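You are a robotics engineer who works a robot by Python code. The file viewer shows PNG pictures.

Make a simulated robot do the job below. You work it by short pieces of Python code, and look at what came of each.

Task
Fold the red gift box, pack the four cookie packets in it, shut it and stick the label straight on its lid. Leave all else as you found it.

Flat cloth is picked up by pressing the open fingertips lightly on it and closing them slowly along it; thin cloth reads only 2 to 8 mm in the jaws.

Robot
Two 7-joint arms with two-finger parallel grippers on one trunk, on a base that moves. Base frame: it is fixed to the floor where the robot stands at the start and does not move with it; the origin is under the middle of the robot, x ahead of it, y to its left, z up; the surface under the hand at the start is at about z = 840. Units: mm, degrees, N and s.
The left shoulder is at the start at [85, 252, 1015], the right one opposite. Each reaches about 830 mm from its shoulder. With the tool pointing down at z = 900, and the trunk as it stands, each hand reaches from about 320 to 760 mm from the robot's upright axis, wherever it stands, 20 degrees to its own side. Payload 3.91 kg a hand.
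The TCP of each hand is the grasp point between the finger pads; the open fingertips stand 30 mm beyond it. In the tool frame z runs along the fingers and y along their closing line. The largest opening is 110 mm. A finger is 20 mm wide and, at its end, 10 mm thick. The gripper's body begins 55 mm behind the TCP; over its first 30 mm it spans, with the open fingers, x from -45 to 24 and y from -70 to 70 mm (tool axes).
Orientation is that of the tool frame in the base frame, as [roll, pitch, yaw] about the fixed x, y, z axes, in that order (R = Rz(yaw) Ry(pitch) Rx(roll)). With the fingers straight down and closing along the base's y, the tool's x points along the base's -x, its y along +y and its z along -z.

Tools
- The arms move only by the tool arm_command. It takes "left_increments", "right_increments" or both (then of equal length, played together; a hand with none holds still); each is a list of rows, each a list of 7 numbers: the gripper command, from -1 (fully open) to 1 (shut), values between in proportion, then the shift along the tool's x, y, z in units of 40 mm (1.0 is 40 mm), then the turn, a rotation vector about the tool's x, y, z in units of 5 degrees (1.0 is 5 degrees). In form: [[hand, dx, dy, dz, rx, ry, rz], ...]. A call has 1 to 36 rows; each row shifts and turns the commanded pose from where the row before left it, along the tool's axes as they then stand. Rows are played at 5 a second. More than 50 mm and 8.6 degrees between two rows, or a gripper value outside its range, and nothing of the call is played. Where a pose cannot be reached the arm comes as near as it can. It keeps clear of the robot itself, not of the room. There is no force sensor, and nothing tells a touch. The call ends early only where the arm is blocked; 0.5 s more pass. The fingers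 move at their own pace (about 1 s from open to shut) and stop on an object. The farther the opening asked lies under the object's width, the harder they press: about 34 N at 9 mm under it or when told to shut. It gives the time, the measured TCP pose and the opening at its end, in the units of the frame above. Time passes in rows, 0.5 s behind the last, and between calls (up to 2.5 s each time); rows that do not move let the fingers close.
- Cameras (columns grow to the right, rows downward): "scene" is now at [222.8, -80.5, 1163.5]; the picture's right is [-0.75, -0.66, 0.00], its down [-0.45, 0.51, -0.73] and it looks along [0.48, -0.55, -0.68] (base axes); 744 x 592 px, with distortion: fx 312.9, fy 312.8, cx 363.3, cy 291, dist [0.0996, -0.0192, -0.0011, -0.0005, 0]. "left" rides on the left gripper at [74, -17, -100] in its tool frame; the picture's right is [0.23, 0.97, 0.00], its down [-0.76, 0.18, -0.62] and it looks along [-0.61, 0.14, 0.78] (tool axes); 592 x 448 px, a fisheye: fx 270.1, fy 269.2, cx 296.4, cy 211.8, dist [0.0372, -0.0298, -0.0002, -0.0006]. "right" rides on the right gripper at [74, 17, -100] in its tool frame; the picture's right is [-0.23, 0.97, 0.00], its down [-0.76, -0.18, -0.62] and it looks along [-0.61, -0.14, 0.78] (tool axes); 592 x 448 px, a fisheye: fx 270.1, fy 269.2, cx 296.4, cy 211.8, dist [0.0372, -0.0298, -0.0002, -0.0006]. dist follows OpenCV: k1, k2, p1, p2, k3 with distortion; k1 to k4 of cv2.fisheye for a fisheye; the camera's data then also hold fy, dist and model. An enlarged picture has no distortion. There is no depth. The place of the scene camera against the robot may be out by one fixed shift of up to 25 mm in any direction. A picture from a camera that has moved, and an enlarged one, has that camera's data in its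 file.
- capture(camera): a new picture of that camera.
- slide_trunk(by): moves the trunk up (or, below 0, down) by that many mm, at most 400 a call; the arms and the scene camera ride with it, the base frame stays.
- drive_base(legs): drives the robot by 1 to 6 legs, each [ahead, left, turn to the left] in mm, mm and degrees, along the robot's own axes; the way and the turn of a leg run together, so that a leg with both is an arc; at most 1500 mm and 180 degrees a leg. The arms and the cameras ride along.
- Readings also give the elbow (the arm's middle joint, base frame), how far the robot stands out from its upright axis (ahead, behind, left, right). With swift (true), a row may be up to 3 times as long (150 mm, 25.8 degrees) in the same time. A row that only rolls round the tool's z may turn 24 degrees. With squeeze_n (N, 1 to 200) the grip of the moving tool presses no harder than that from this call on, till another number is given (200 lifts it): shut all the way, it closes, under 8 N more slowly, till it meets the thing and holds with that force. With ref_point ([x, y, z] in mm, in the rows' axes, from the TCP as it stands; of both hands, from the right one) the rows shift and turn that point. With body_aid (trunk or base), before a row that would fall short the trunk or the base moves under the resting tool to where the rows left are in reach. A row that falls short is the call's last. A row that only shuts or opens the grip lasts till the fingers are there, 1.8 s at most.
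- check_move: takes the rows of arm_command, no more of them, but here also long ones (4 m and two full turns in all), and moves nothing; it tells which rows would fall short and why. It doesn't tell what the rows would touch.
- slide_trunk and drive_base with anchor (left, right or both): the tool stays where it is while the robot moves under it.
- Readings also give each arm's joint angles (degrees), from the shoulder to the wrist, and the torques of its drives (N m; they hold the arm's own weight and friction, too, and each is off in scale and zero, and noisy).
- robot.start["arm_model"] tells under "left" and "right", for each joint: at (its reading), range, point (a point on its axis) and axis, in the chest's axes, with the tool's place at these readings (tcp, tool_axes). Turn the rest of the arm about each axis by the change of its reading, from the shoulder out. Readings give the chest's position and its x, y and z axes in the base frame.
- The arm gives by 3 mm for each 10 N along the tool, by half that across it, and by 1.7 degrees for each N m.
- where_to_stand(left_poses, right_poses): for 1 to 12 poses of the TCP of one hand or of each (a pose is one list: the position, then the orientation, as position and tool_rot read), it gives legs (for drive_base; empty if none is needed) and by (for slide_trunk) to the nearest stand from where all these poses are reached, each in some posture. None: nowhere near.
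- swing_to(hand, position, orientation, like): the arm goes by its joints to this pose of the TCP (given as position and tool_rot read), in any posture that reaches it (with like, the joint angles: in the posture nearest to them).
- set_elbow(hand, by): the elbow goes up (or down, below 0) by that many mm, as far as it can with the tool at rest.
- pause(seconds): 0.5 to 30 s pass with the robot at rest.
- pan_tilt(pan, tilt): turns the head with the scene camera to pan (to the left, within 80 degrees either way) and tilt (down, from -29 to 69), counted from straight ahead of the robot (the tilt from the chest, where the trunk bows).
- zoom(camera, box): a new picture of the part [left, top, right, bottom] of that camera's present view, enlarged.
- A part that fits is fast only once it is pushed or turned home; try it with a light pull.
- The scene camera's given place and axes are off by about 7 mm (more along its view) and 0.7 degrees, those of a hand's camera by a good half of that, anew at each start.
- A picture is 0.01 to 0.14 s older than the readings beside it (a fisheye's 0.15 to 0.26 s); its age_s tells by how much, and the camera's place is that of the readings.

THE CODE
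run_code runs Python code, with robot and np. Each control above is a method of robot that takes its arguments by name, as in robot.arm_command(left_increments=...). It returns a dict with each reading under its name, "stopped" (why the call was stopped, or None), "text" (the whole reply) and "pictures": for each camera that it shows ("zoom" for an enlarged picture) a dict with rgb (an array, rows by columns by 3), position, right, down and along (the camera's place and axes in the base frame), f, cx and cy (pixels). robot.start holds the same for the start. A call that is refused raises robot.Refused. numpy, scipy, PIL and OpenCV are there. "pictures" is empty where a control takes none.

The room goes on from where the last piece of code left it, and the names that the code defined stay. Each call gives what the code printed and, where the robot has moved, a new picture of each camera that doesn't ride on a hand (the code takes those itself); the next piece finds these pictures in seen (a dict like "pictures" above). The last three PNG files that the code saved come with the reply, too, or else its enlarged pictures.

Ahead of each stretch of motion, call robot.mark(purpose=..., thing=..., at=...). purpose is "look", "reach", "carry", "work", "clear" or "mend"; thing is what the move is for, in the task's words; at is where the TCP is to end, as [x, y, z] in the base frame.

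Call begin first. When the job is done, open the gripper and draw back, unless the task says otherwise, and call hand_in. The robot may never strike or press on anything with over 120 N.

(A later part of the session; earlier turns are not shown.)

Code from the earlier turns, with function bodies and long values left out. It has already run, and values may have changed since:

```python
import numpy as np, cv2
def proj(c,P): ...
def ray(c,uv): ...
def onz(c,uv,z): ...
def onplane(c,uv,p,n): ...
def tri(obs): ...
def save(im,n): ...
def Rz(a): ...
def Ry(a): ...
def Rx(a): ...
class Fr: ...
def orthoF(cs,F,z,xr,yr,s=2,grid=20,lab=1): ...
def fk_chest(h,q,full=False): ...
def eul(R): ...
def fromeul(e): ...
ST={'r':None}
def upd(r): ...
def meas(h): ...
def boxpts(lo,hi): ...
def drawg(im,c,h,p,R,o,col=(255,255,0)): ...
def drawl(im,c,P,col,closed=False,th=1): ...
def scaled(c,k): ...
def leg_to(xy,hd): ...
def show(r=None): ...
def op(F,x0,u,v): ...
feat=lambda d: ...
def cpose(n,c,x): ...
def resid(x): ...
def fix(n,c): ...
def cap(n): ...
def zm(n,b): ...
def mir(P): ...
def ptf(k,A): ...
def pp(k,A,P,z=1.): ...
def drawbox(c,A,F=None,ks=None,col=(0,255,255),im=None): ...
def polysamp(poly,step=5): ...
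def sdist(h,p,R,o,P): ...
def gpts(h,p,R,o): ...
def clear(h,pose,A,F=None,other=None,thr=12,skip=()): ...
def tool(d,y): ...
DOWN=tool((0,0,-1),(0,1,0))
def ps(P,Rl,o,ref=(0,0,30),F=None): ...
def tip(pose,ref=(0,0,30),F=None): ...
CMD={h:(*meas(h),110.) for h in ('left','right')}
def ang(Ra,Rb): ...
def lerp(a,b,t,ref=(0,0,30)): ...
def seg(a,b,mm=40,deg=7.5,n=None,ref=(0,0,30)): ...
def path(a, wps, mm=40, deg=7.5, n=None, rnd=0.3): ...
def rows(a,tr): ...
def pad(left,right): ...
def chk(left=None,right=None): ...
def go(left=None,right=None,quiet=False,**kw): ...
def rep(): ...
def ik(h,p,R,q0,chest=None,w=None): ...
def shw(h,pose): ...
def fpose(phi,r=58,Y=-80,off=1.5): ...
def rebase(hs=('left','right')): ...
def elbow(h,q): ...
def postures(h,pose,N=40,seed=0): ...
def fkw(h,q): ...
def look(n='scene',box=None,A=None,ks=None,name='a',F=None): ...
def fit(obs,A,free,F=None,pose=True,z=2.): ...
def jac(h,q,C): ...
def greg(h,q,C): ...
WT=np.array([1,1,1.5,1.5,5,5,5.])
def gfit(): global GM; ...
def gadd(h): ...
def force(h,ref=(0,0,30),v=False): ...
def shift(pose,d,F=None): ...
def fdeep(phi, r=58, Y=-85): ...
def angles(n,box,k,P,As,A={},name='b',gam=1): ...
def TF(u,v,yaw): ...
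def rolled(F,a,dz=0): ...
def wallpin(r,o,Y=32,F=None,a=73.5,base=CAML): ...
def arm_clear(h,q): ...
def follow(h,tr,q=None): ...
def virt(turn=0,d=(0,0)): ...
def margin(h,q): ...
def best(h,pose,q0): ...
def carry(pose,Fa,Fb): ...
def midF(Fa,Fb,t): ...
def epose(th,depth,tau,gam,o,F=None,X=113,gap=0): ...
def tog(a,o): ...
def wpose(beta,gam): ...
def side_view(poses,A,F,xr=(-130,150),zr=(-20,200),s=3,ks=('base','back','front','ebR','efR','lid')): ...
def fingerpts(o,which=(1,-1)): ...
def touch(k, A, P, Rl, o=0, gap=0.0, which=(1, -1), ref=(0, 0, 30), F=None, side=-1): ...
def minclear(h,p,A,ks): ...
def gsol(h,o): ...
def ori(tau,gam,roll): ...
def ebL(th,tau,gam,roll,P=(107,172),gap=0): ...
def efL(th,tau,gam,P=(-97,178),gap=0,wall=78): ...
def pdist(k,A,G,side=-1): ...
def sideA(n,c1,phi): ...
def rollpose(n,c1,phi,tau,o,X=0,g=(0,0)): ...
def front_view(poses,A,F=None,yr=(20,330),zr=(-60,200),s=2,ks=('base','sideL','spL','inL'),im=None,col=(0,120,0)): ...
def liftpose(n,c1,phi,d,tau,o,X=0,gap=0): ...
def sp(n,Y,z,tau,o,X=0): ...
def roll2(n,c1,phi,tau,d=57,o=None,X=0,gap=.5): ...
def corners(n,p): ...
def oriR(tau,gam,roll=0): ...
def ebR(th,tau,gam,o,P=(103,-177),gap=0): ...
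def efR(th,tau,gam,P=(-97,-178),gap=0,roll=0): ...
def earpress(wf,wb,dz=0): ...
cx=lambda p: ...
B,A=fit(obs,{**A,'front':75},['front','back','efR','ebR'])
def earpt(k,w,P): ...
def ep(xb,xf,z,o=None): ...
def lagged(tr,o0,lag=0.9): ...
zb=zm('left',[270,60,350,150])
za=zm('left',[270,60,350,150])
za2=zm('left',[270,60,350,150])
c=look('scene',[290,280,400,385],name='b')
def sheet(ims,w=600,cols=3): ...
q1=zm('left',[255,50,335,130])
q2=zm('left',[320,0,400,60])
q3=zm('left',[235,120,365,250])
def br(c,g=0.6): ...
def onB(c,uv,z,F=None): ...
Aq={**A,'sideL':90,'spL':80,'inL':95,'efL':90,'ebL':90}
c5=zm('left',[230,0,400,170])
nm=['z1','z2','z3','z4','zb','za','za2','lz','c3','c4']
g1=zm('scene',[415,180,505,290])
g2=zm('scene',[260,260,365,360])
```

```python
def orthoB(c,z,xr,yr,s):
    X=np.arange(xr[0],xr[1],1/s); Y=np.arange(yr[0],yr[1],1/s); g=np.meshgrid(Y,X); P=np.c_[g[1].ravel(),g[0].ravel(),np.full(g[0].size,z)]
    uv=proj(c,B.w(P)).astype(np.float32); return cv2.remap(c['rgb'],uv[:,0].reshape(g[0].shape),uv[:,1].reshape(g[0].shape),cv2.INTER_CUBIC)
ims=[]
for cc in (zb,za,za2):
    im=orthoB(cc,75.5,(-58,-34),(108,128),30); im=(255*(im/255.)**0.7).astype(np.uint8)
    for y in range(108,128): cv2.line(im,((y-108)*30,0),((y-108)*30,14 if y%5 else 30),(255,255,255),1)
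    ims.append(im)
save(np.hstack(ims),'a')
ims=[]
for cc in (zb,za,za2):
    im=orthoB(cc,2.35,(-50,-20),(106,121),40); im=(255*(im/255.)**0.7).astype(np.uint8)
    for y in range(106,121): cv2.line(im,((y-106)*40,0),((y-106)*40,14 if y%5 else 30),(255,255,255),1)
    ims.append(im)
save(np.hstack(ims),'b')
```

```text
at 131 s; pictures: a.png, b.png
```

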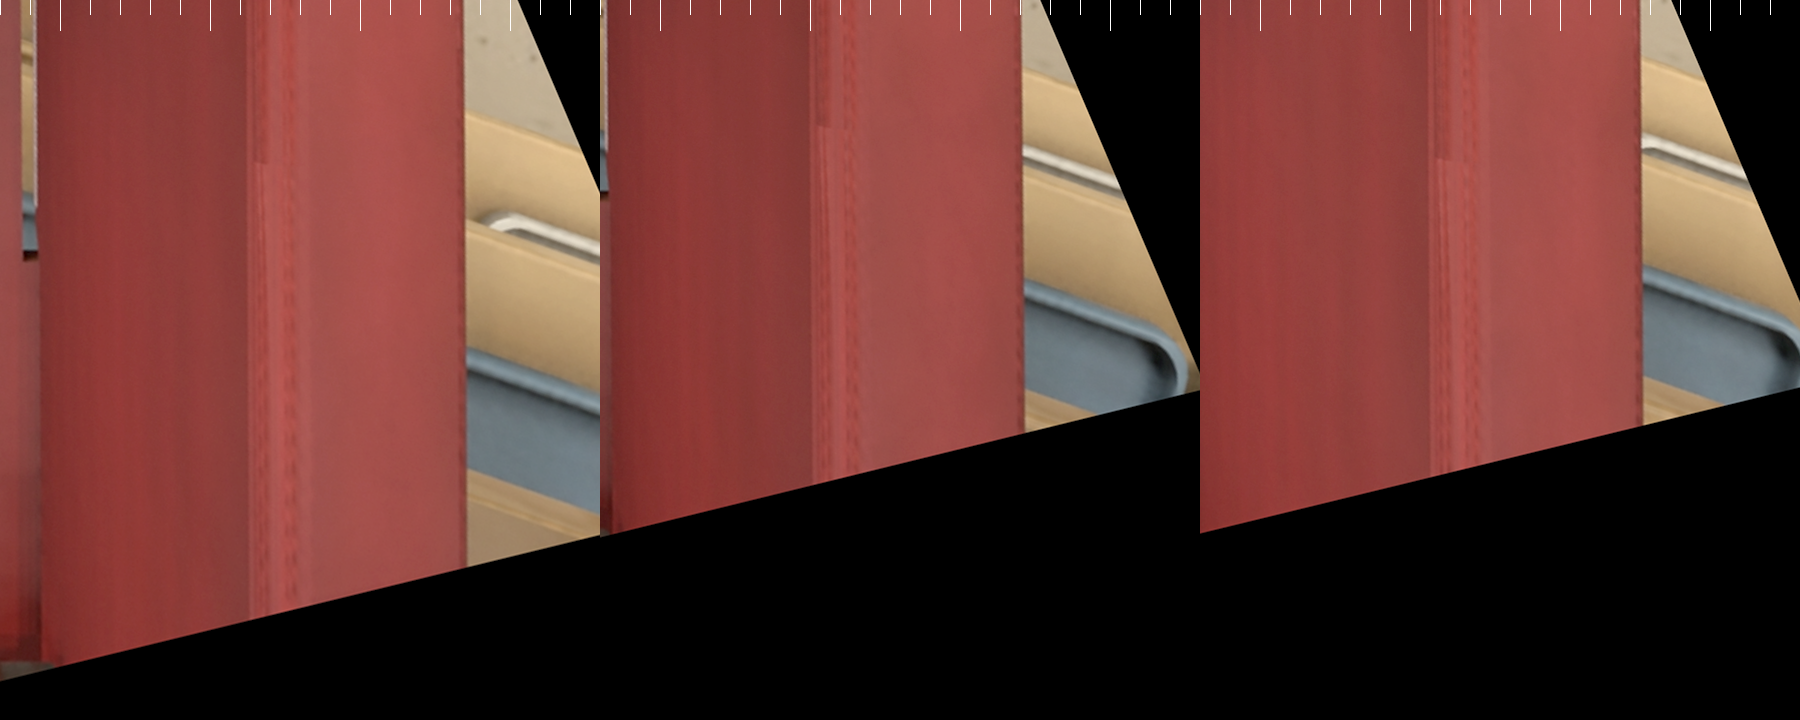

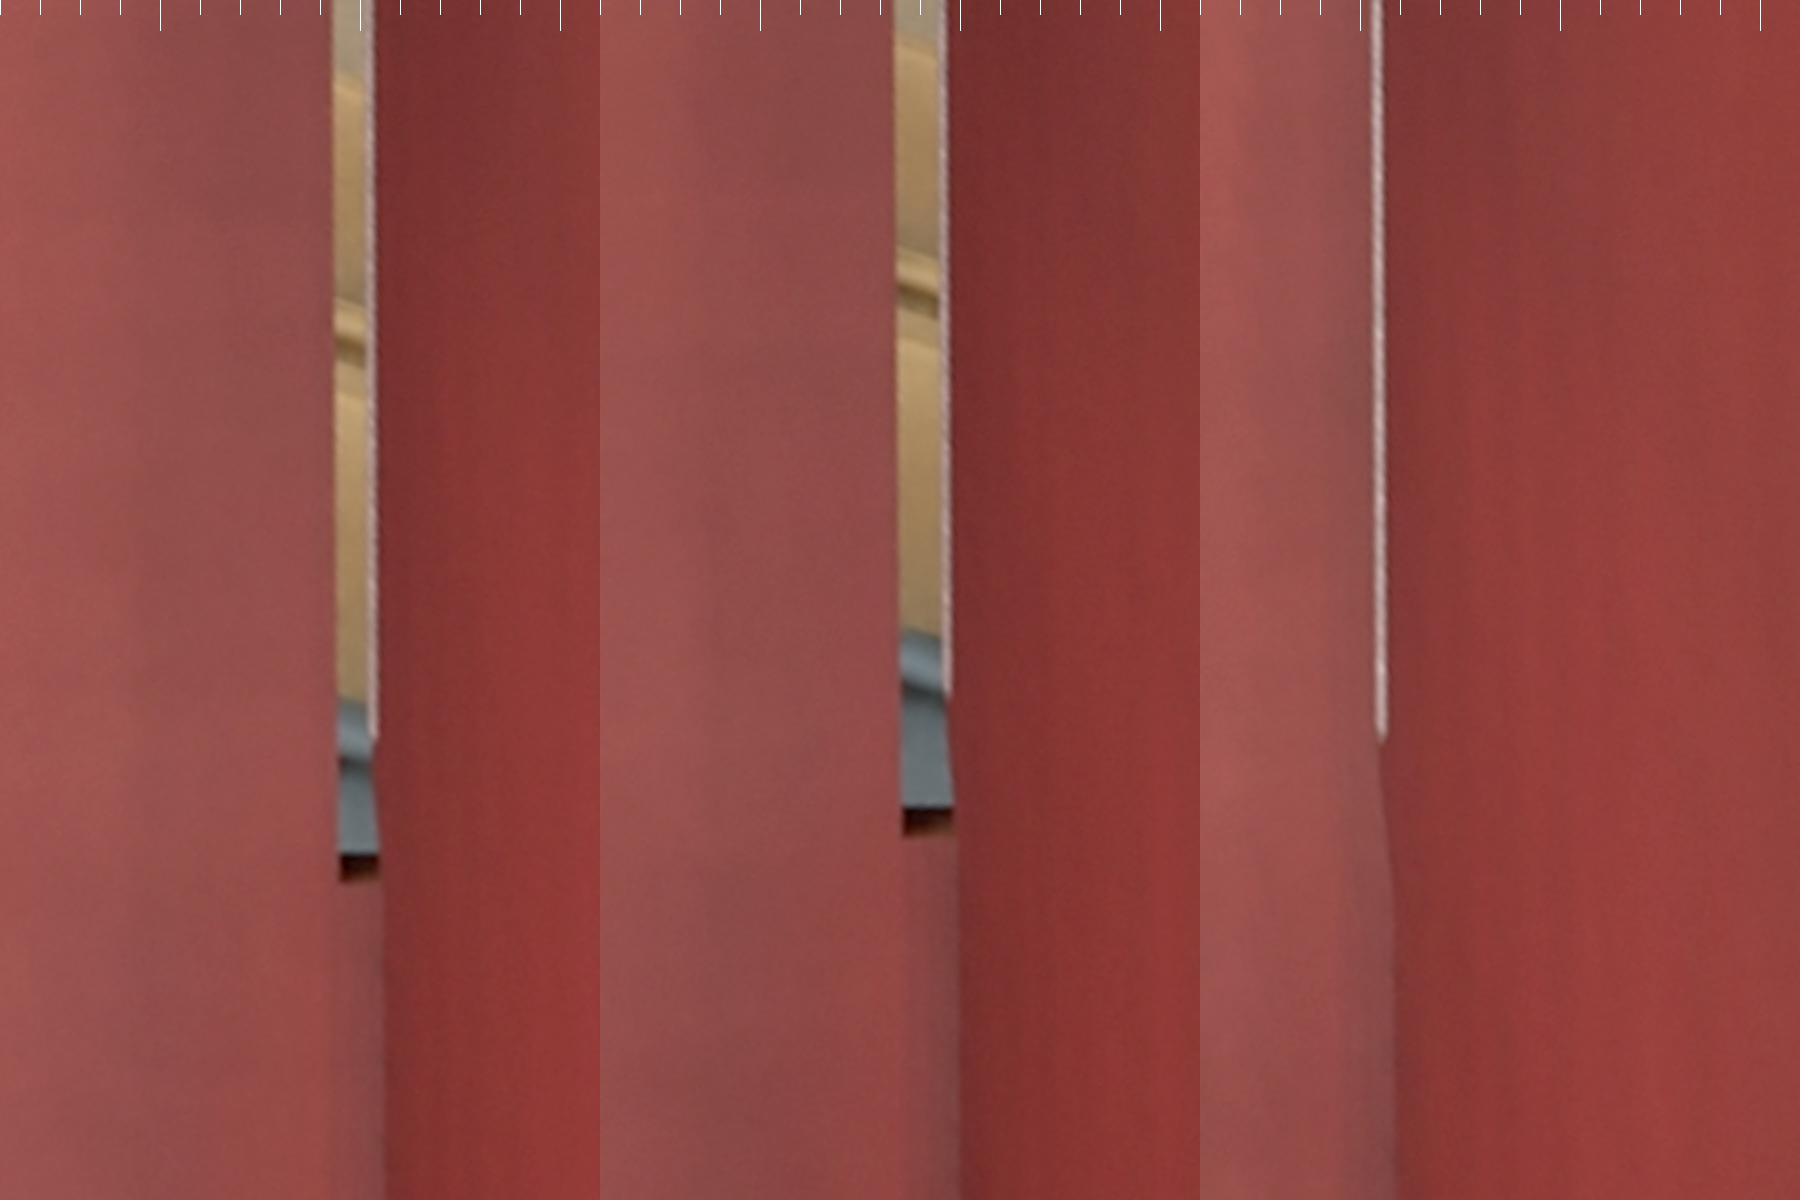

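```python
def palm(n,X,zr,th,o,Y=119.8,tau=0):
    s=1 if n=='L' else -1
    return ps([X,s*Y,zr],Ry(-th)@Rx(-s*tau)@DOWN,o,ref=(24,0,-55))
A.update(sideL=90,spL=62,inL=114,efL=90,ebL=90)
w1=palm('L',-12,86,14,20,121.2); w2=palm('L',0,81,28.5,18,121.2); w3=palm('L',0,66,28.5,7.5,121.2)
for w in (w1,w2,palm('L',0,75.85,26.5,9.5)):
    print(tip(w),'corner',tip(w,(10,0,30)),'back corner',tip(w,(-10,0,30)),'cam',tip(w,(74,-17,-100)),clear('left',w,A,other=CMD['right'],thr=10))
trL=path(CMD['left'],[w1,w2],mm=25,deg=6)
print(len(trL)); r=chk(trL+[w3],None); print(r['text'][:600])
print(robot.start['arm_model']['left'])
```

```text
[ 31.85 121.2    9.33] corner [ 22.15 121.2    6.91] back corner [ 41.55 121.2   11.75] cam [-71.4  104.2  117.57] ['base/tip:6', 'ebL/tip:9', 'ebL/fing:9', 'sideL/tip:8', 'sideL/fing:8', 'spL/fing:6', 'spL/body:8', 'inL/tip:1', 'inL/fing:3', 'inL/body:8', 'TABLE:7']
[ 61.65 121.2   17.75] corner [ 52.86 121.2   12.98] back corner [ 70.44 121.2   22.52] cam [-65.41 104.2   96.69] ['front/cam:5', 'back/tip:9', 'ebL/tip:8', 'ebL/fing:8', 'efL/cam:7', 'sideL/tip:7', 'sideL/fing:7', 'sideL/body:7', 'sideL/cam:5', 'spL/fing:5', 'spL/body:4', 'spL/cam:4', 'inL/tip:1', 'inL/fing:2', 'inL/body:4', 'inL/cam:4']
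[ 59.41 119.8   10.49] corner [ 50.46 119.8    6.03] back corner [ 68.35 119.8   14.95] cam [-64.83 102.8   93.81] ['base/tip:5', 'front/cam:3', 'ebL/tip:5', 'ebL/fing:5', 'efL/cam:5', 'sideL/tip:2', 'sideL/fing:2', 'sideL/body:1', 'sideL/cam:3', 'spL/fing:2', 'spL/body:-1', 'spL/cam:1', 'inL/tip:-2', 'inL/fing:-1', 'inL/body:-1', 'inL/cam:1', 'TABLE:6']
5
6 rows: every row is in reach
every row is in reach
{'at': [143.48, 0.94, -72.11, 73.67, -76.13, 111.95, -101.62], 'range': [[-66.0, 170.0], [-23.0, 147.0], [-147.0, 147.0], [2.0, 144.0], [-164.0, 164.0], [-115.0, 115.0], [-172.0, 172.0]], 'point': [[20.0, 182.0, 0.0], [20.0, 252.0, 0.0], [79.4, 253.6, 80.2], [210.9, 228.9, 273.3], [224.1, 148.1, 335.4], [211.4, -41.7, 421.8], [242.9, -41.7, 376.7]], 'axis': [[0.0, -1.0, 0.0], [-0.8036, 0.0, 0.5951], [-0.595, -0.0165, -0.8035], [0.7678, -0.3071, -0.5623], [0.0606, 0.9085, -0.4135], [0.8033, 0.2015, 0.5605], [-0.5722, 0.0, 0.8201]], 'slides': [False, False, False, False, False, False, False], 'tcp': [320.1, -41.7, 266.0], 'tool_axes': [[-0.8201, 0.0, -0.5722], [0.0, 1.0, 0.0], [0.5722, 0.0, -0.8201]]}
at 131 s; pictures: scene
```

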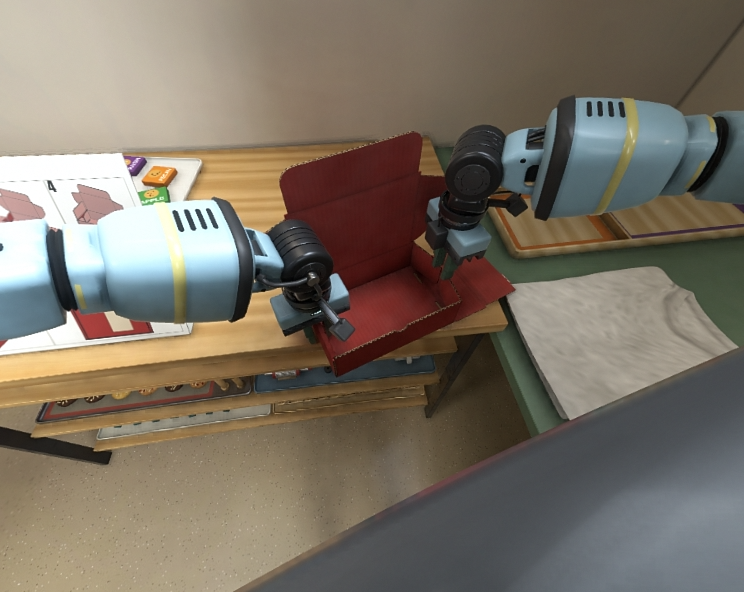

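```python
robot.mark(purpose='work',thing='red gift box: press left inner panel home',at=w3[0].round().tolist())
w1=palm('L',-12,88,14,20,121.2); w2=palm('L',0,83,28.5,16,121.2)
trL=path(CMD['left'],[w1,w2],mm=25,deg=6); trL+=[tog(w2,7.5)]
go(trL,[CMD['right']])
print(force('left'),force('right'),'rail',tip(meas('left'),(24,0,-55)))
q1=look('left',None,name='a'); q2=zm('scene',[290,300,380,385]); save(br(q2,.7),'b')
```

```text
left tip [ 62.91 119.6   20.01] err [ 1.3  -1.41  0.28] rot err 0.6 open 11.3 q [105.0, -6.0, -124.0, 87.0, -118.0, 63.0, -68.0] elbow [-247.  310.  385.]
right tip [  -3.05 -132.74   60.8 ] err [-2.98  2.05  7.28] rot err 0.4 open 23.1 q [92.0, 59.0, -94.0, 107.0, 80.0, -78.0, -40.0] elbow [-192. -420.  349.]
[ 5.65 -1.81 -6.32] [  0.61   0.97 -13.56] rail [  1.37 120.37  83.37]
at 133 s; pictures: scene, a.png, b.png
```

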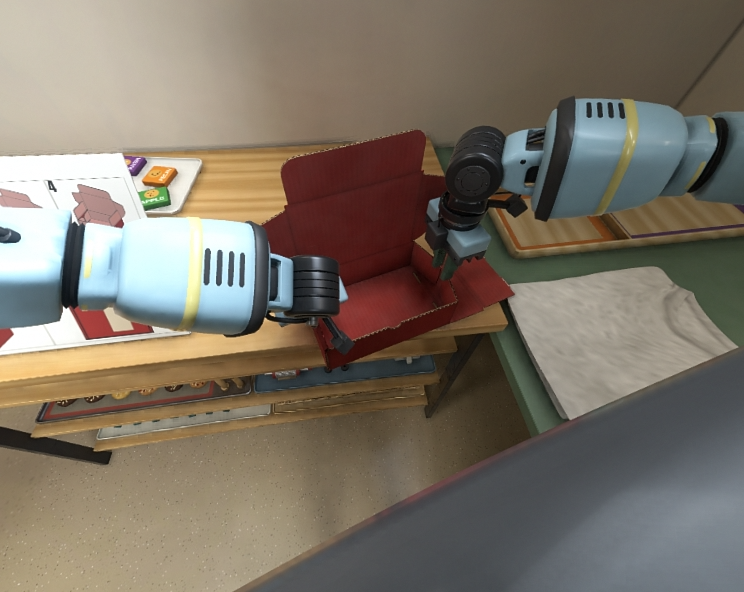

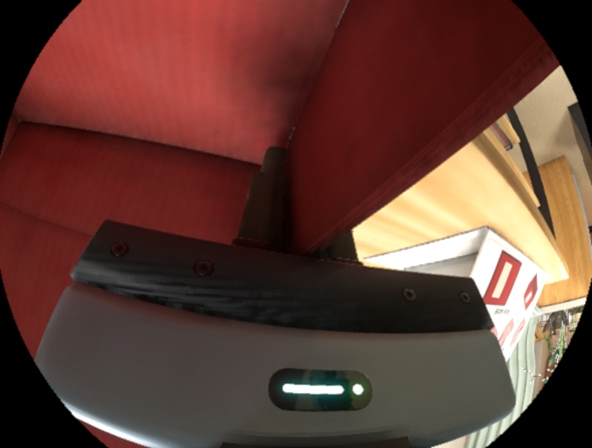

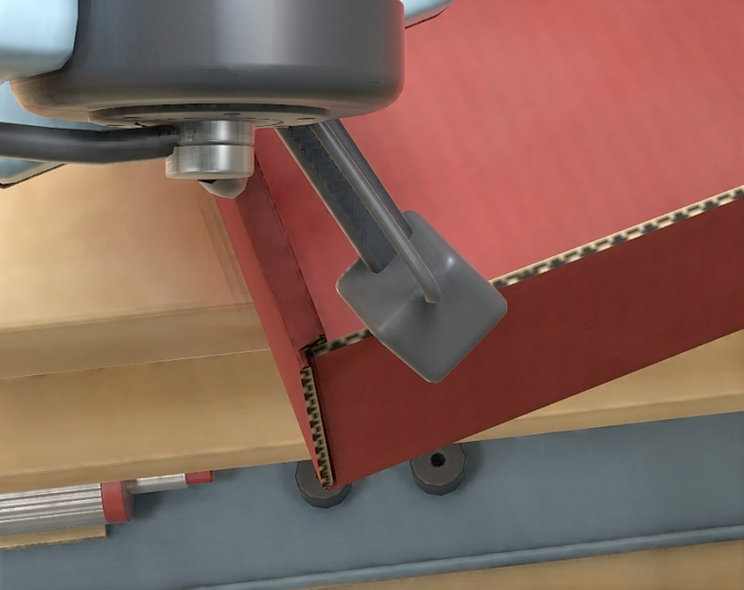

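```python
s1=look('scene',[250,120,530,385],A,['base','front','back','lid','tuck','sideL','sideR','inR','efR','ebR'],name='a'); save(br(s1,.7),'b')
s2=zm('scene',[390,250,520,350]); save(br(s2,.7),'c')
```

```text
at 133 s; pictures: a.png, b.png, c.png
```

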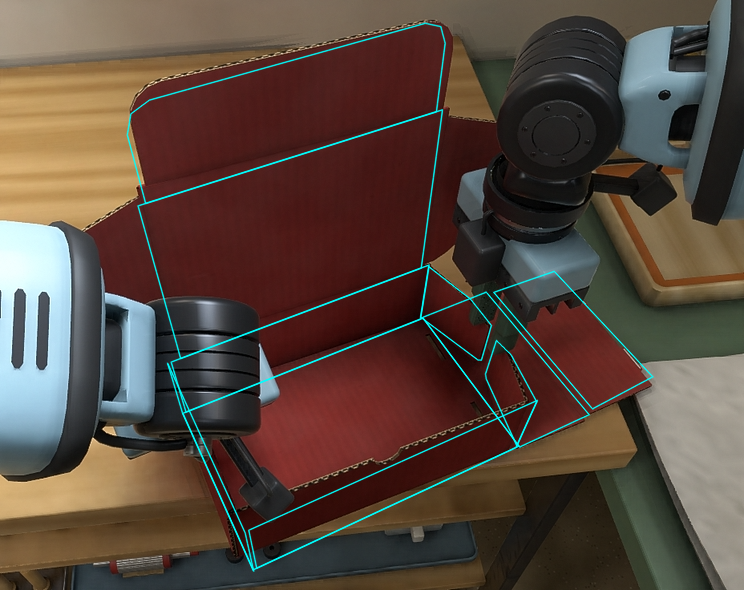

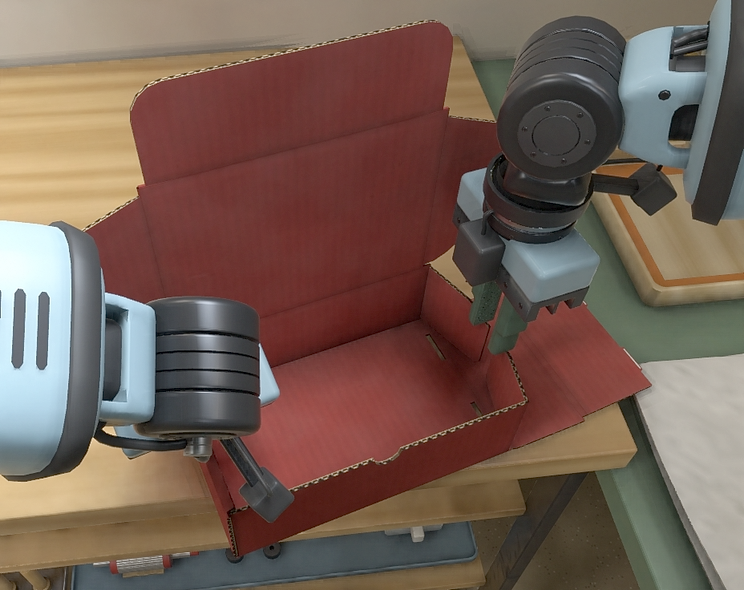

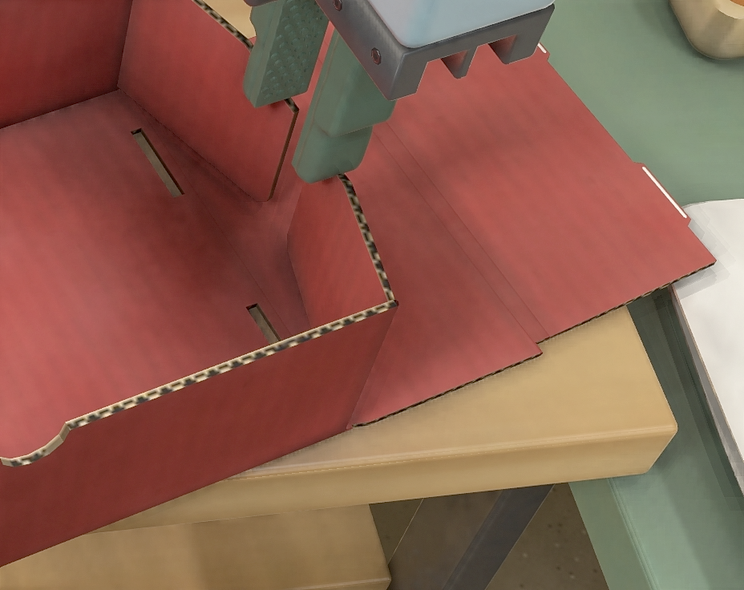

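```python
obs=[(s2,'base',(58,-114.5),[130,133]),(s2,'base',(26,-114.5),[171,197]),(s2,'base',(26,-119.5),[184,194]),(s2,'base',(-26,-114.5),[247,309]),(s2,'base',(-26,-119.5),[258,305]),
 (s2,'sideR',(-80,-196.5),[542,353]),(s2,'inR',(-73,-274),[716,263]),(s2,'front',(-152,-120),[395,303],1),(q2,'front',(-152,120),[314,352],1),(q2,'sideL',(-80,123),[328,487],1),(q2,'sideL',(-80,196.5),[307,367],1),
 (s1,'lid',(306.5,112),[138,186],1),(s1,'lid',(306.5,-112),[448,108],1),(s1,'back',(152,-120),[429,264],1)]
Bo=B
Bn,An=fit(obs,A,['front','back','lid','sideL'])
print(B.l(Bn.o), Bn.a-B.a)
print('L tip in new', tip(meas('left'),F=Bn), 'rail',tip(meas('left'),(24,0,-55),F=Bn),'R tip',tip(meas('right'),F=Bn))
save(drawbox(s1,An,Bn,['base','front','back','lid','tuck','sideL','sideR','inR','efR','ebR']),'a')
```

```text
fit: T pos [-72.29 -29.84   0.  ] yaw 15.8 {'front': 90.9, 'efL': 90.0, 'efR': 77.3, 'ebR': 73.6, 'back': 88.5, 'lid': -0.1, 'tuck': 0.0, 'ebL': 90.0, 'sideL': 91.8, 'spL': 62.0, 'inL': 114.0} rms 0.85 max 2.8
[8.02 2.82 0.  ] -3.6234406275846553
L tip in new [ 47.39 120.01  20.01] rail [-14.07 116.9   83.37] R tip [  -2.48 -135.99   60.8 ]
at 133 s; pictures: a.png
```

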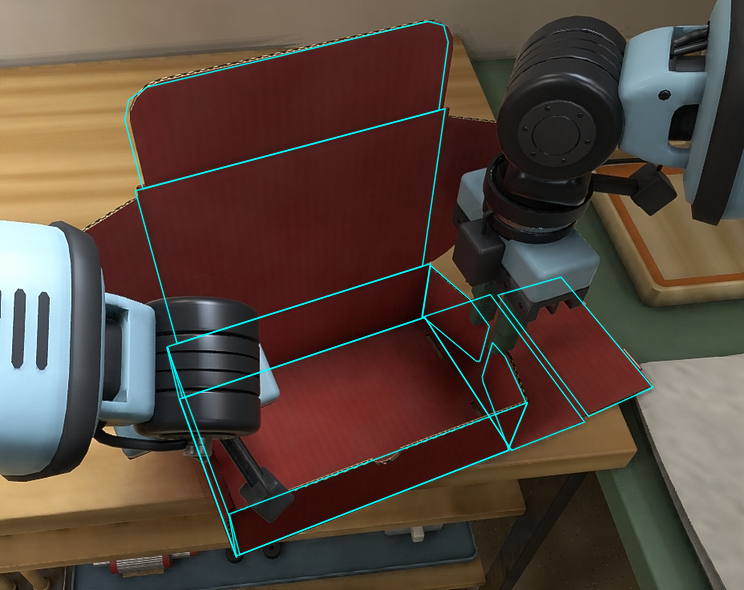

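```python
B=Bn; A=An
w2=palm('L',-14,81,28.5,7.5,120.8); w3=palm('L',-14,66,28.5,7.5,120.8)
trL=seg(CMD['left'],w2,n=2)+seg(w2,w3,n=4)
go(trL,[CMD['right']])
print(force('left',(24,0,-55)),force('right'),'rail',tip(meas('left'),(24,0,-55)),'corner',tip(meas('left'),(10,0,30)))
q1=zm('left',[250,0,400,170]); save(br(q1,.55),'a'); q2=zm('scene',[305,335,350,380]); save(br(q2,.7),'b')
```

```text
left tip [ 48.41 119.14  12.56] err [ 0.9  -1.8   9.88] rot err 0.4 open 9.2 q [105.0, -6.0, -126.0, 86.0, -119.0, 60.0, -70.0] elbow [-249.  306.  383.]
right tip [  -2.57 -135.49   60.9 ] err [-3.3   2.36  7.38] rot err 0.4 open 23.1 q [92.0, 59.0, -94.0, 106.0, 80.0, -78.0, -40.0] elbow [-195. -419.  351.]
[  2.95 -11.89 -37.77] [ -2.19   1.02 -12.95] rail [-12.9  118.69  76.13] corner [ 39.6  119.11   7.84]
at 135 s; pictures: scene, a.png, b.png
```

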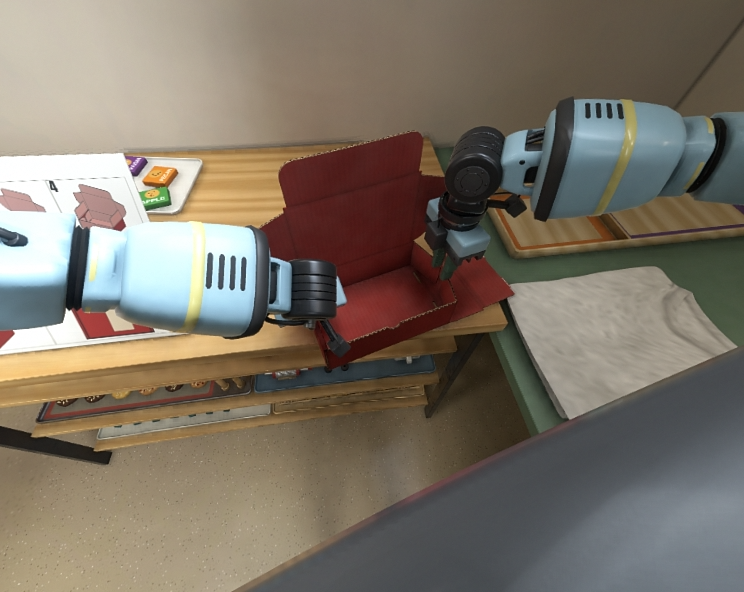

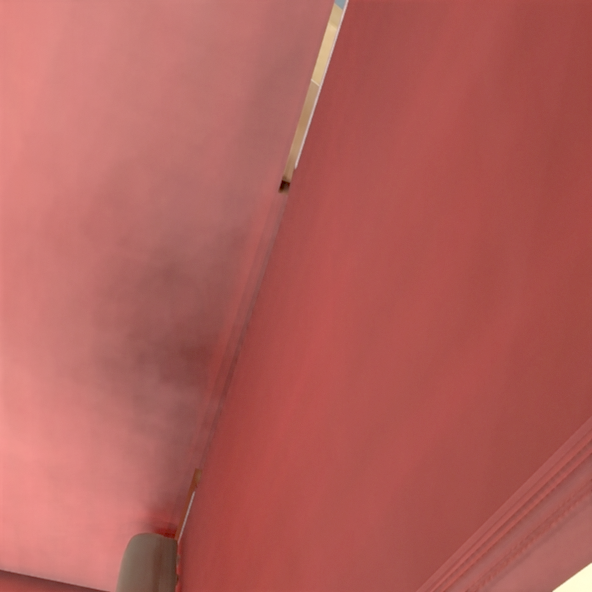

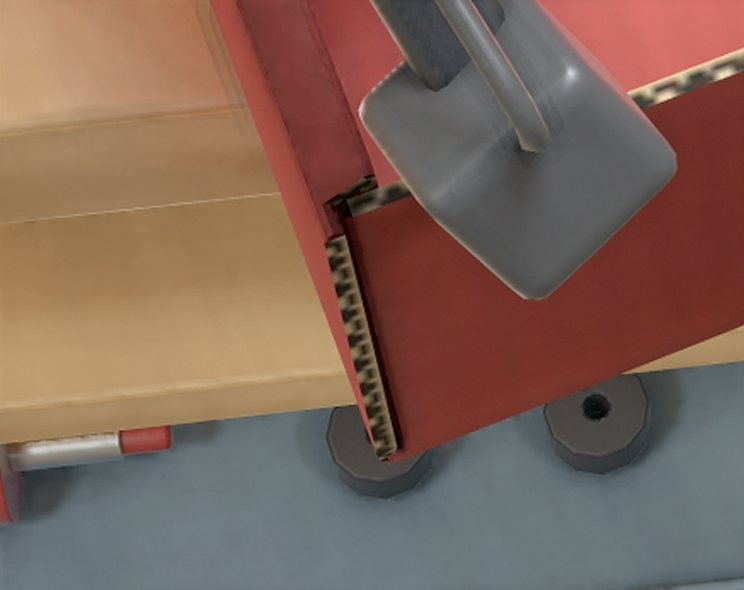

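```python
t1=zm('left',[305,0,365,65]); t2=zm('left',[275,115,325,165])
def ruler(im,s,y0):
    im=(255*(im/255.)**0.55).astype(np.uint8)
    for i in range(int(im.shape[0]/s)): cv2.line(im,(0,i*s),(12 if (i+y0)%5 else 30,i*s),(255,255,255),1)
    return im
i1=ruler(orthoB(t1,2.35,(-45,-20),(108,121),40),40,-45); i2=ruler(orthoB(t2,2.35,(20,45),(108,121),40),40,20)
save(np.hstack([i1,i2]),'a'); print(B.l(t1['position']))
def wrench(h,ref=(0,0,0)):
    r=ST['r']; C=np.array(r['chest axes']).T; q=r[h+'_joint angles']; p,a,P,R=jac(h,q,C); pt=P+R@np.array(ref)/1000
    J=np.array([np.r_[np.cross(a[i],pt-p[i]),a[i]] for i in range(7)]); d=np.array(r[h+'_joint torques'])-greg(h,q,C)@GM
    f=np.linalg.lstsq(J*WT[:,None],d*WT,rcond=None)[0]; return f[:3]@B.R,f[3:]@B.R,d
print(wrench('left'))
for ref in [(0,0,30),(0,0,0),(24,0,-55),(74,-17,-100)]: print(ref,force('left',ref,True))
```

```text
[-77.12 103.46  93.96]
(array([  8.01,  -8.09, -34.63]), array([-0.07,  0.4 , -0.41]), array([-13.81,  -1.02,  -5.87,   0.89,   1.04,  -2.41,  -0.36]))
resid [-0.85  0.41  0.31  0.29 -0.1   0.06 -0.36]
(0, 0, 30) [  8.03  -8.35 -34.88]
resid [-0.52  0.97  0.38  0.16 -0.03 -0.01 -0.36]
(0, 0, 0) [  7.51  -9.51 -35.85]
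resid [ 0.28  2.89  0.46 -0.61  0.37 -0.46 -0.65]
(24, 0, -55) [  2.95 -11.89 -37.77]
resid [-1.67  5.43 -1.12 -2.8   0.75 -1.73 -0.81]
(74, -17, -100) [ -8.37 -10.78 -28.88]
at 135 s; pictures: a.png
```

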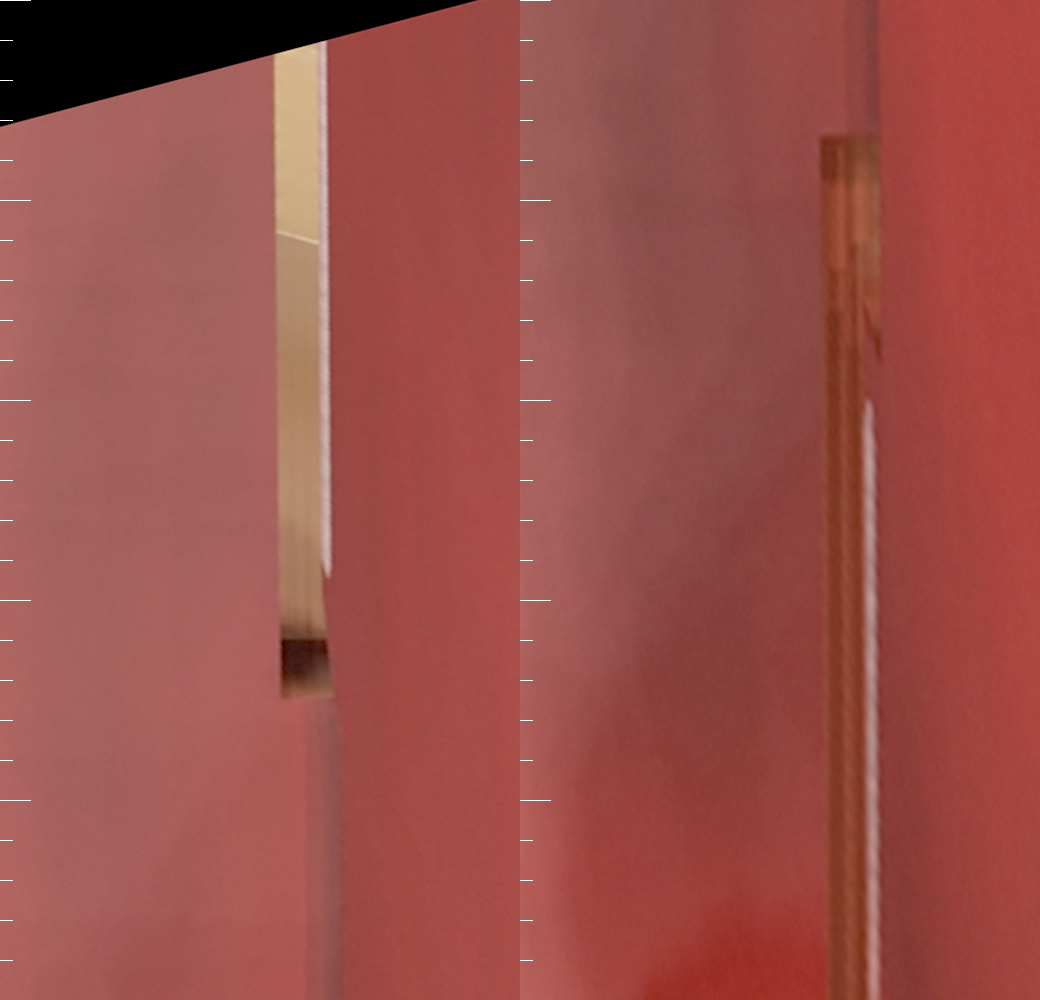

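```python
p,R=meas('left'); cl=cap('left')
e1=zm('left',[230,205,380,300]); save(br(e1,.45),'a')
for uv in ([108,220],[200,238],[400,265],[478,278]):
    d=ray(cl,uv)[0]@R; o=(cl['position']-p)@R
    print(uv,[ (o+d*(x-o[0])/d[0]).round(1).tolist() for x in (24,22,20)])
pr,Rr=meas('right'); g1=zm('scene',[425,225,495,285]); im=br(g1,.6)
for z in (-55,-60):
    drawl(im,g1,np.array([(24,-59,z),(24,59,z),(-24,59,z),(-24,-59,z)])@Rr.T+pr,(255,255,0) if z==-55 else (0,255,255),True)
for s in (1,-1): drawl(im,g1,np.array([(10,s*11.5,30),(10,s*21.5,30),(-10,s*21.5,30),(-10,s*11.5,30)])@Rr.T+pr,(255,255,0),True)
save(im,'b')
```

```text
[108, 220] [[24.0, -52.0, -57.3], [22.0, -53.5, -55.4], [20.0, -55.0, -53.6]]
[200, 238] [[24.0, -26.6, -56.7], [22.0, -27.1, -54.9], [20.0, -27.6, -53.0]]
[400, 265] [[24.0, 27.2, -55.1], [22.0, 28.9, -53.2], [20.0, 30.7, -51.3]]
[478, 278] [[24.0, 59.3, -57.1], [22.0, 62.4, -55.3], [20.0, 65.5, -53.5]]
at 135 s; pictures: a.png, b.png
```

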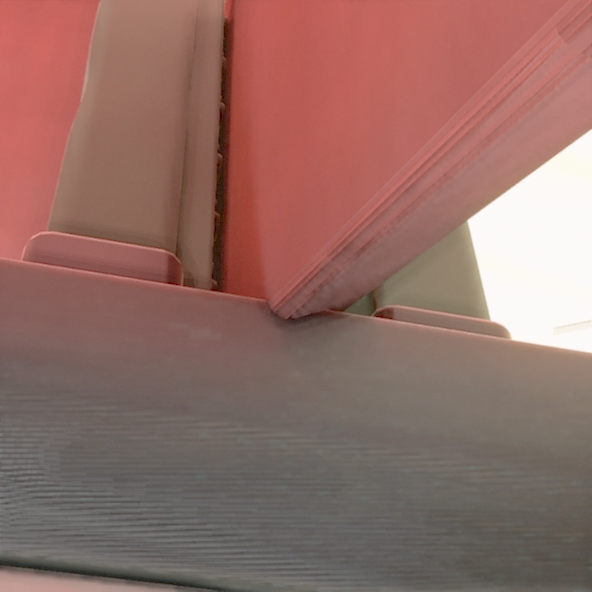

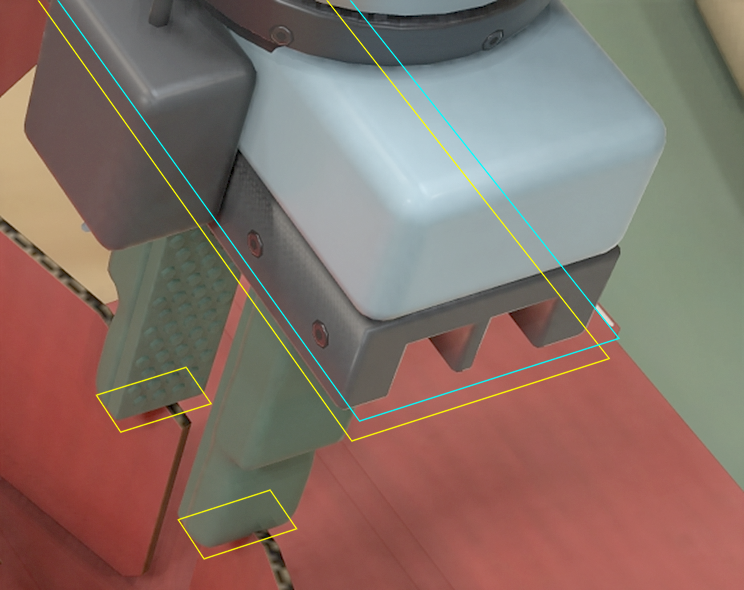

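```python
w4=palm('L',-14,65,29.5,10.8,121.5)
go(seg(CMD['left'],w4,n=2)+[w4],[CMD['right']])
print(wrench('left'),'rail',tip(meas('left'),(22,0,-55)),'corner',tip(meas('left'),(10,0,30)))
def tabs():
    t1=zm('left',[305,0,365,65]); t2=zm('left',[275,115,325,165])
    i1=ruler(orthoB(t1,2.35,(-45,-20),(108,121),30),30,-45); i2=ruler(orthoB(t2,2.35,(20,45),(108,121),30),30,20)
    save(np.hstack([i1,i2]),'a'); print(B.l(t1['position']))
tabs(); e1=zm('left',[230,205,380,300]); save(br(e1,.45),'b'); q2=zm('scene',[305,335,350,380]); save(br(q2,.7),'c')
```

```text
left tip [ 48.43 119.33  11.21] err [ 0.37 -2.1   8.75] rot err 1.5 open 10.8 q [105.0, -6.0, -126.0, 86.0, -119.0, 60.0, -70.0] elbow [-249.  306.  381.]
right tip [  -1.84 -136.1    59.7 ] err [-2.41  1.85  6.18] rot err 0.2 open 22.5 q [92.0, 59.0, -94.0, 106.0, 80.0, -78.0, -40.0] elbow [-190. -420.  347.]
(array([  7.68,  -7.12, -32.55]), array([ 0.91, -0.19,  0.02]), array([-11.29,  -1.04,  -7.39,   0.11,   0.81,  -0.98,  -0.4 ])) rail [-10.9  119.54  75.93] corner [ 39.6  119.34   6.52]
[-76.99 104.27  92.55]
at 136 s; pictures: scene, a.png, b.png, c.png
```

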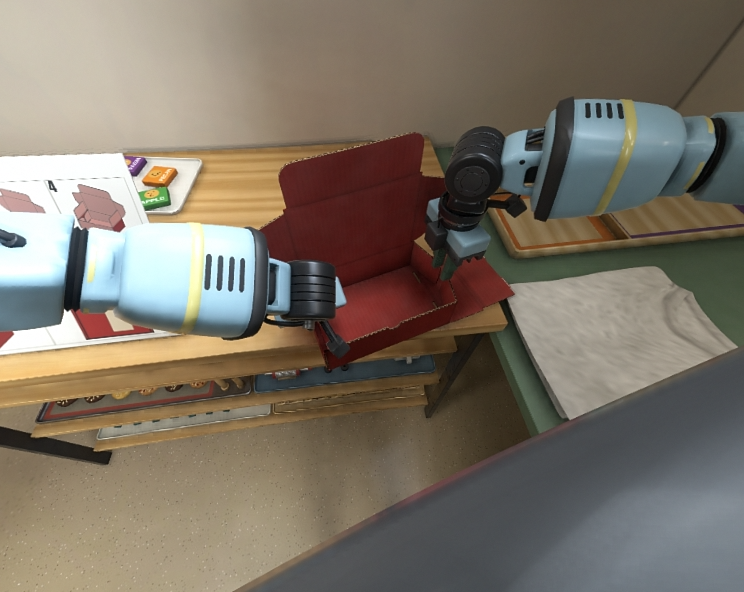

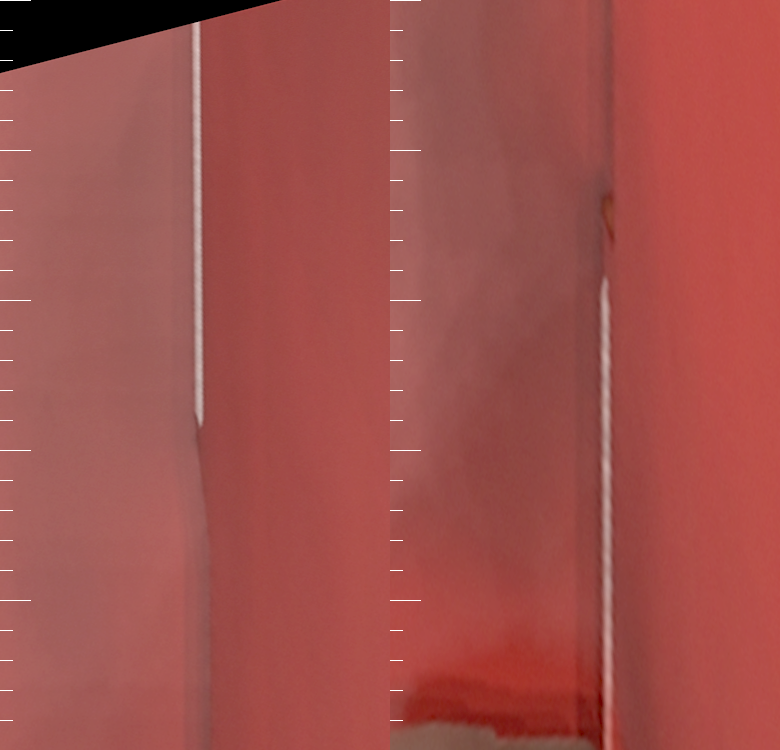

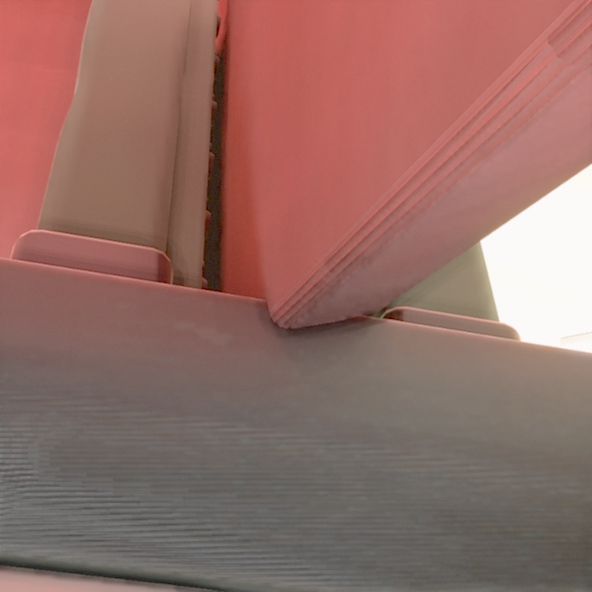

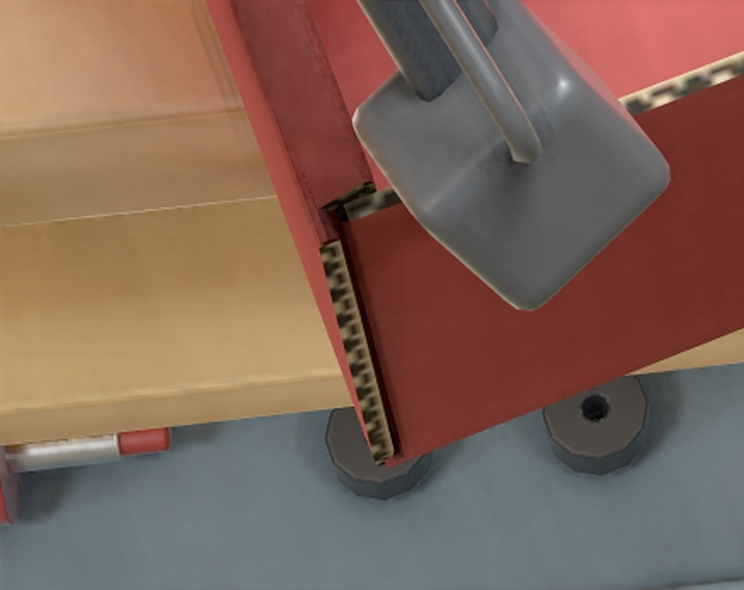

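```python
w5=palm('L',-14,61,30,10.8,121.2,tau=-2.5)
go(seg(CMD['left'],w5,n=3)+[w5],[CMD['right']])
print(wrench('left'),'rail',tip(meas('left'),(22,0,-55)),'corner',tip(meas('left'),(10,0,30)))
tabs(); e1=zm('left',[230,205,380,300]); save(br(e1,.45),'b'); q2=zm('scene',[305,335,350,380]); save(br(q2,.7),'c')
```

```text
left tip [ 48.49 122.52  11.29] err [ 0.01 -1.8  12.29] rot err 2.0 open 11.0 q [103.0, -5.0, -123.0, 86.0, -120.0, 63.0, -72.0] elbow [-249.  309.  371.]
right tip [  -1.79 -136.1    59.7 ] err [-2.41  1.85  6.18] rot err 0.2 open 22.4 q [92.0, 59.0, -94.0, 106.0, 80.0, -78.0, -40.0] elbow [-190. -420.  347.]
(array([  9.05,  -6.86, -37.25]), array([ 0.83, -0.35,  0.26]), array([-13.31,   0.45,  -8.53,  -0.69,   1.02,  -1.02,  -0.17])) rail [-11.17 120.5   75.68] corner [ 39.68 122.52   6.55]
[-76.44 102.63  91.08]
at 137 s; pictures: scene, a.png, b.png, c.png
```

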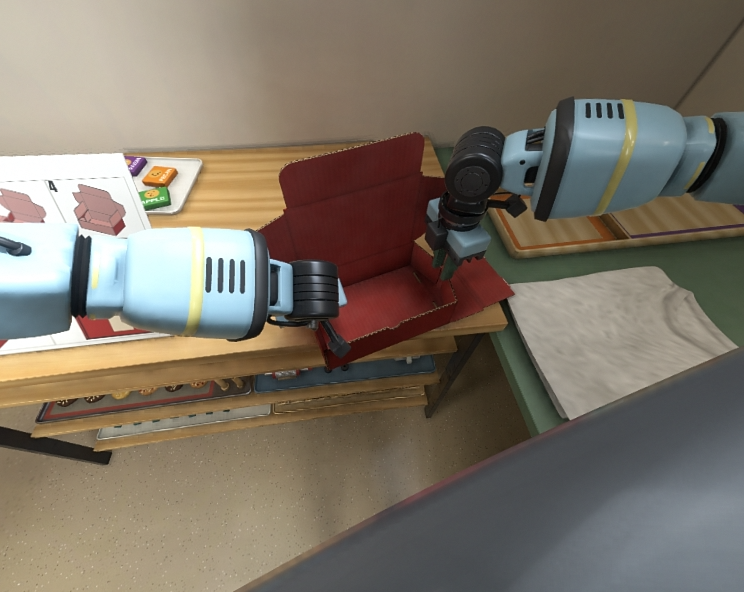

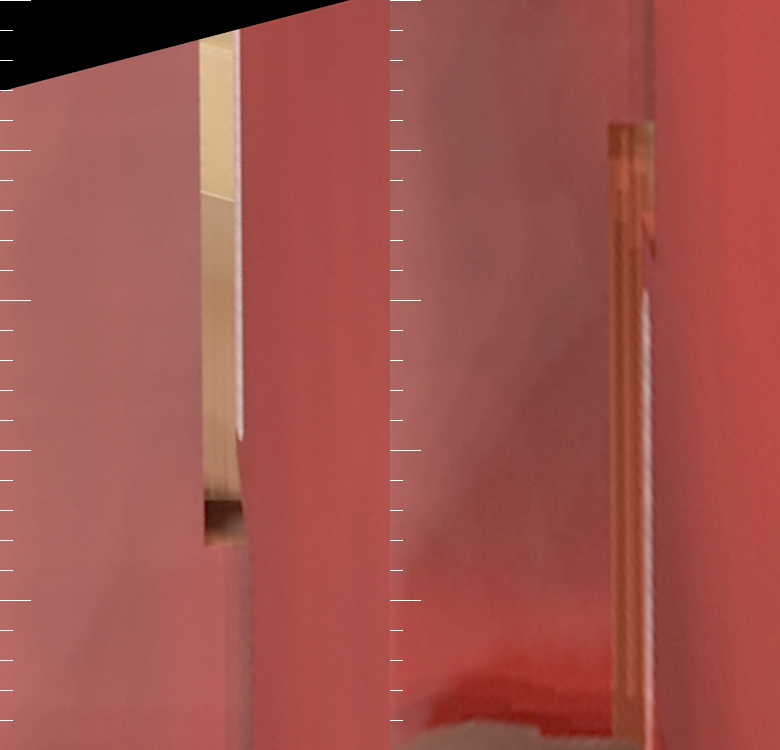

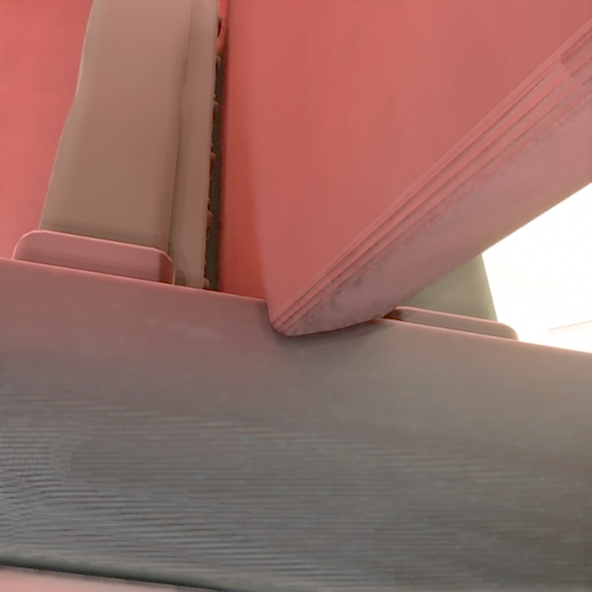

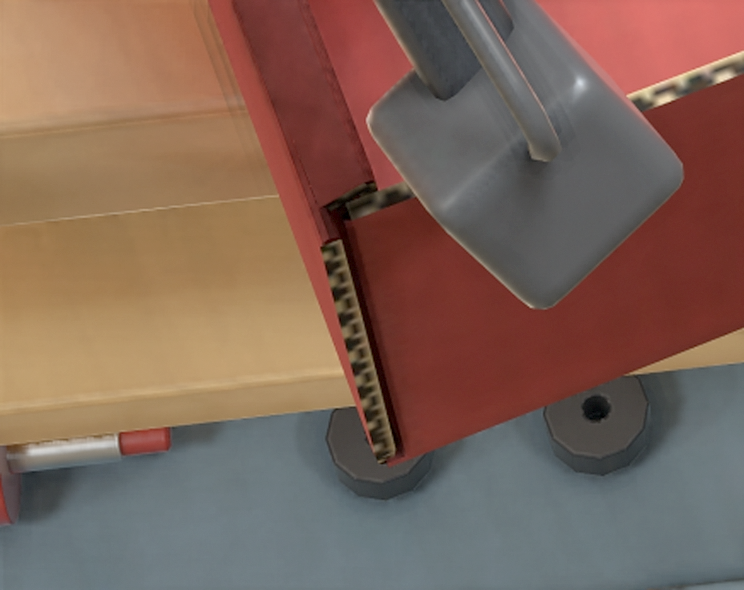

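```python
w6=palm('L',-14,56.5,31,10.8,121.0,tau=-3.5)
go(seg(CMD['left'],w6,n=3)+[w6],[CMD['right']])
print(wrench('left'),'rail',tip(meas('left'),(22,0,-55)),'corner',tip(meas('left'),(10,0,30)))
tabs(); e1=zm('left',[230,205,380,300]); save(br(e1,.45),'b'); q2=zm('scene',[305,335,350,380]); save(br(q2,.7),'c')
```

```text
left tip [ 48.98 122.51  11.29] err [-0.28 -2.56 15.8 ] rot err 3.1 open 11.1 q [103.0, -5.0, -123.0, 86.0, -121.0, 63.0, -72.0] elbow [-247.  308.  370.]
right tip [  -1.89 -136.2    59.7 ] err [-2.51  1.75  6.18] rot err 0.2 open 22.4 q [92.0, 59.0, -94.0, 106.0, 80.0, -78.0, -40.0] elbow [-190. -420.  347.]
(array([  4.77,  -5.24, -42.89]), array([ 1.  , -1.18,  0.42]), array([-16.13,  -0.24, -10.91,   0.74,   1.58,  -0.7 ,  -0.08])) rail [-11.14 120.56  75.26] corner [ 40.2  122.55   6.49]
[-76.54 103.52  90.2 ]
at 138 s; pictures: scene, a.png, b.png, c.png
```

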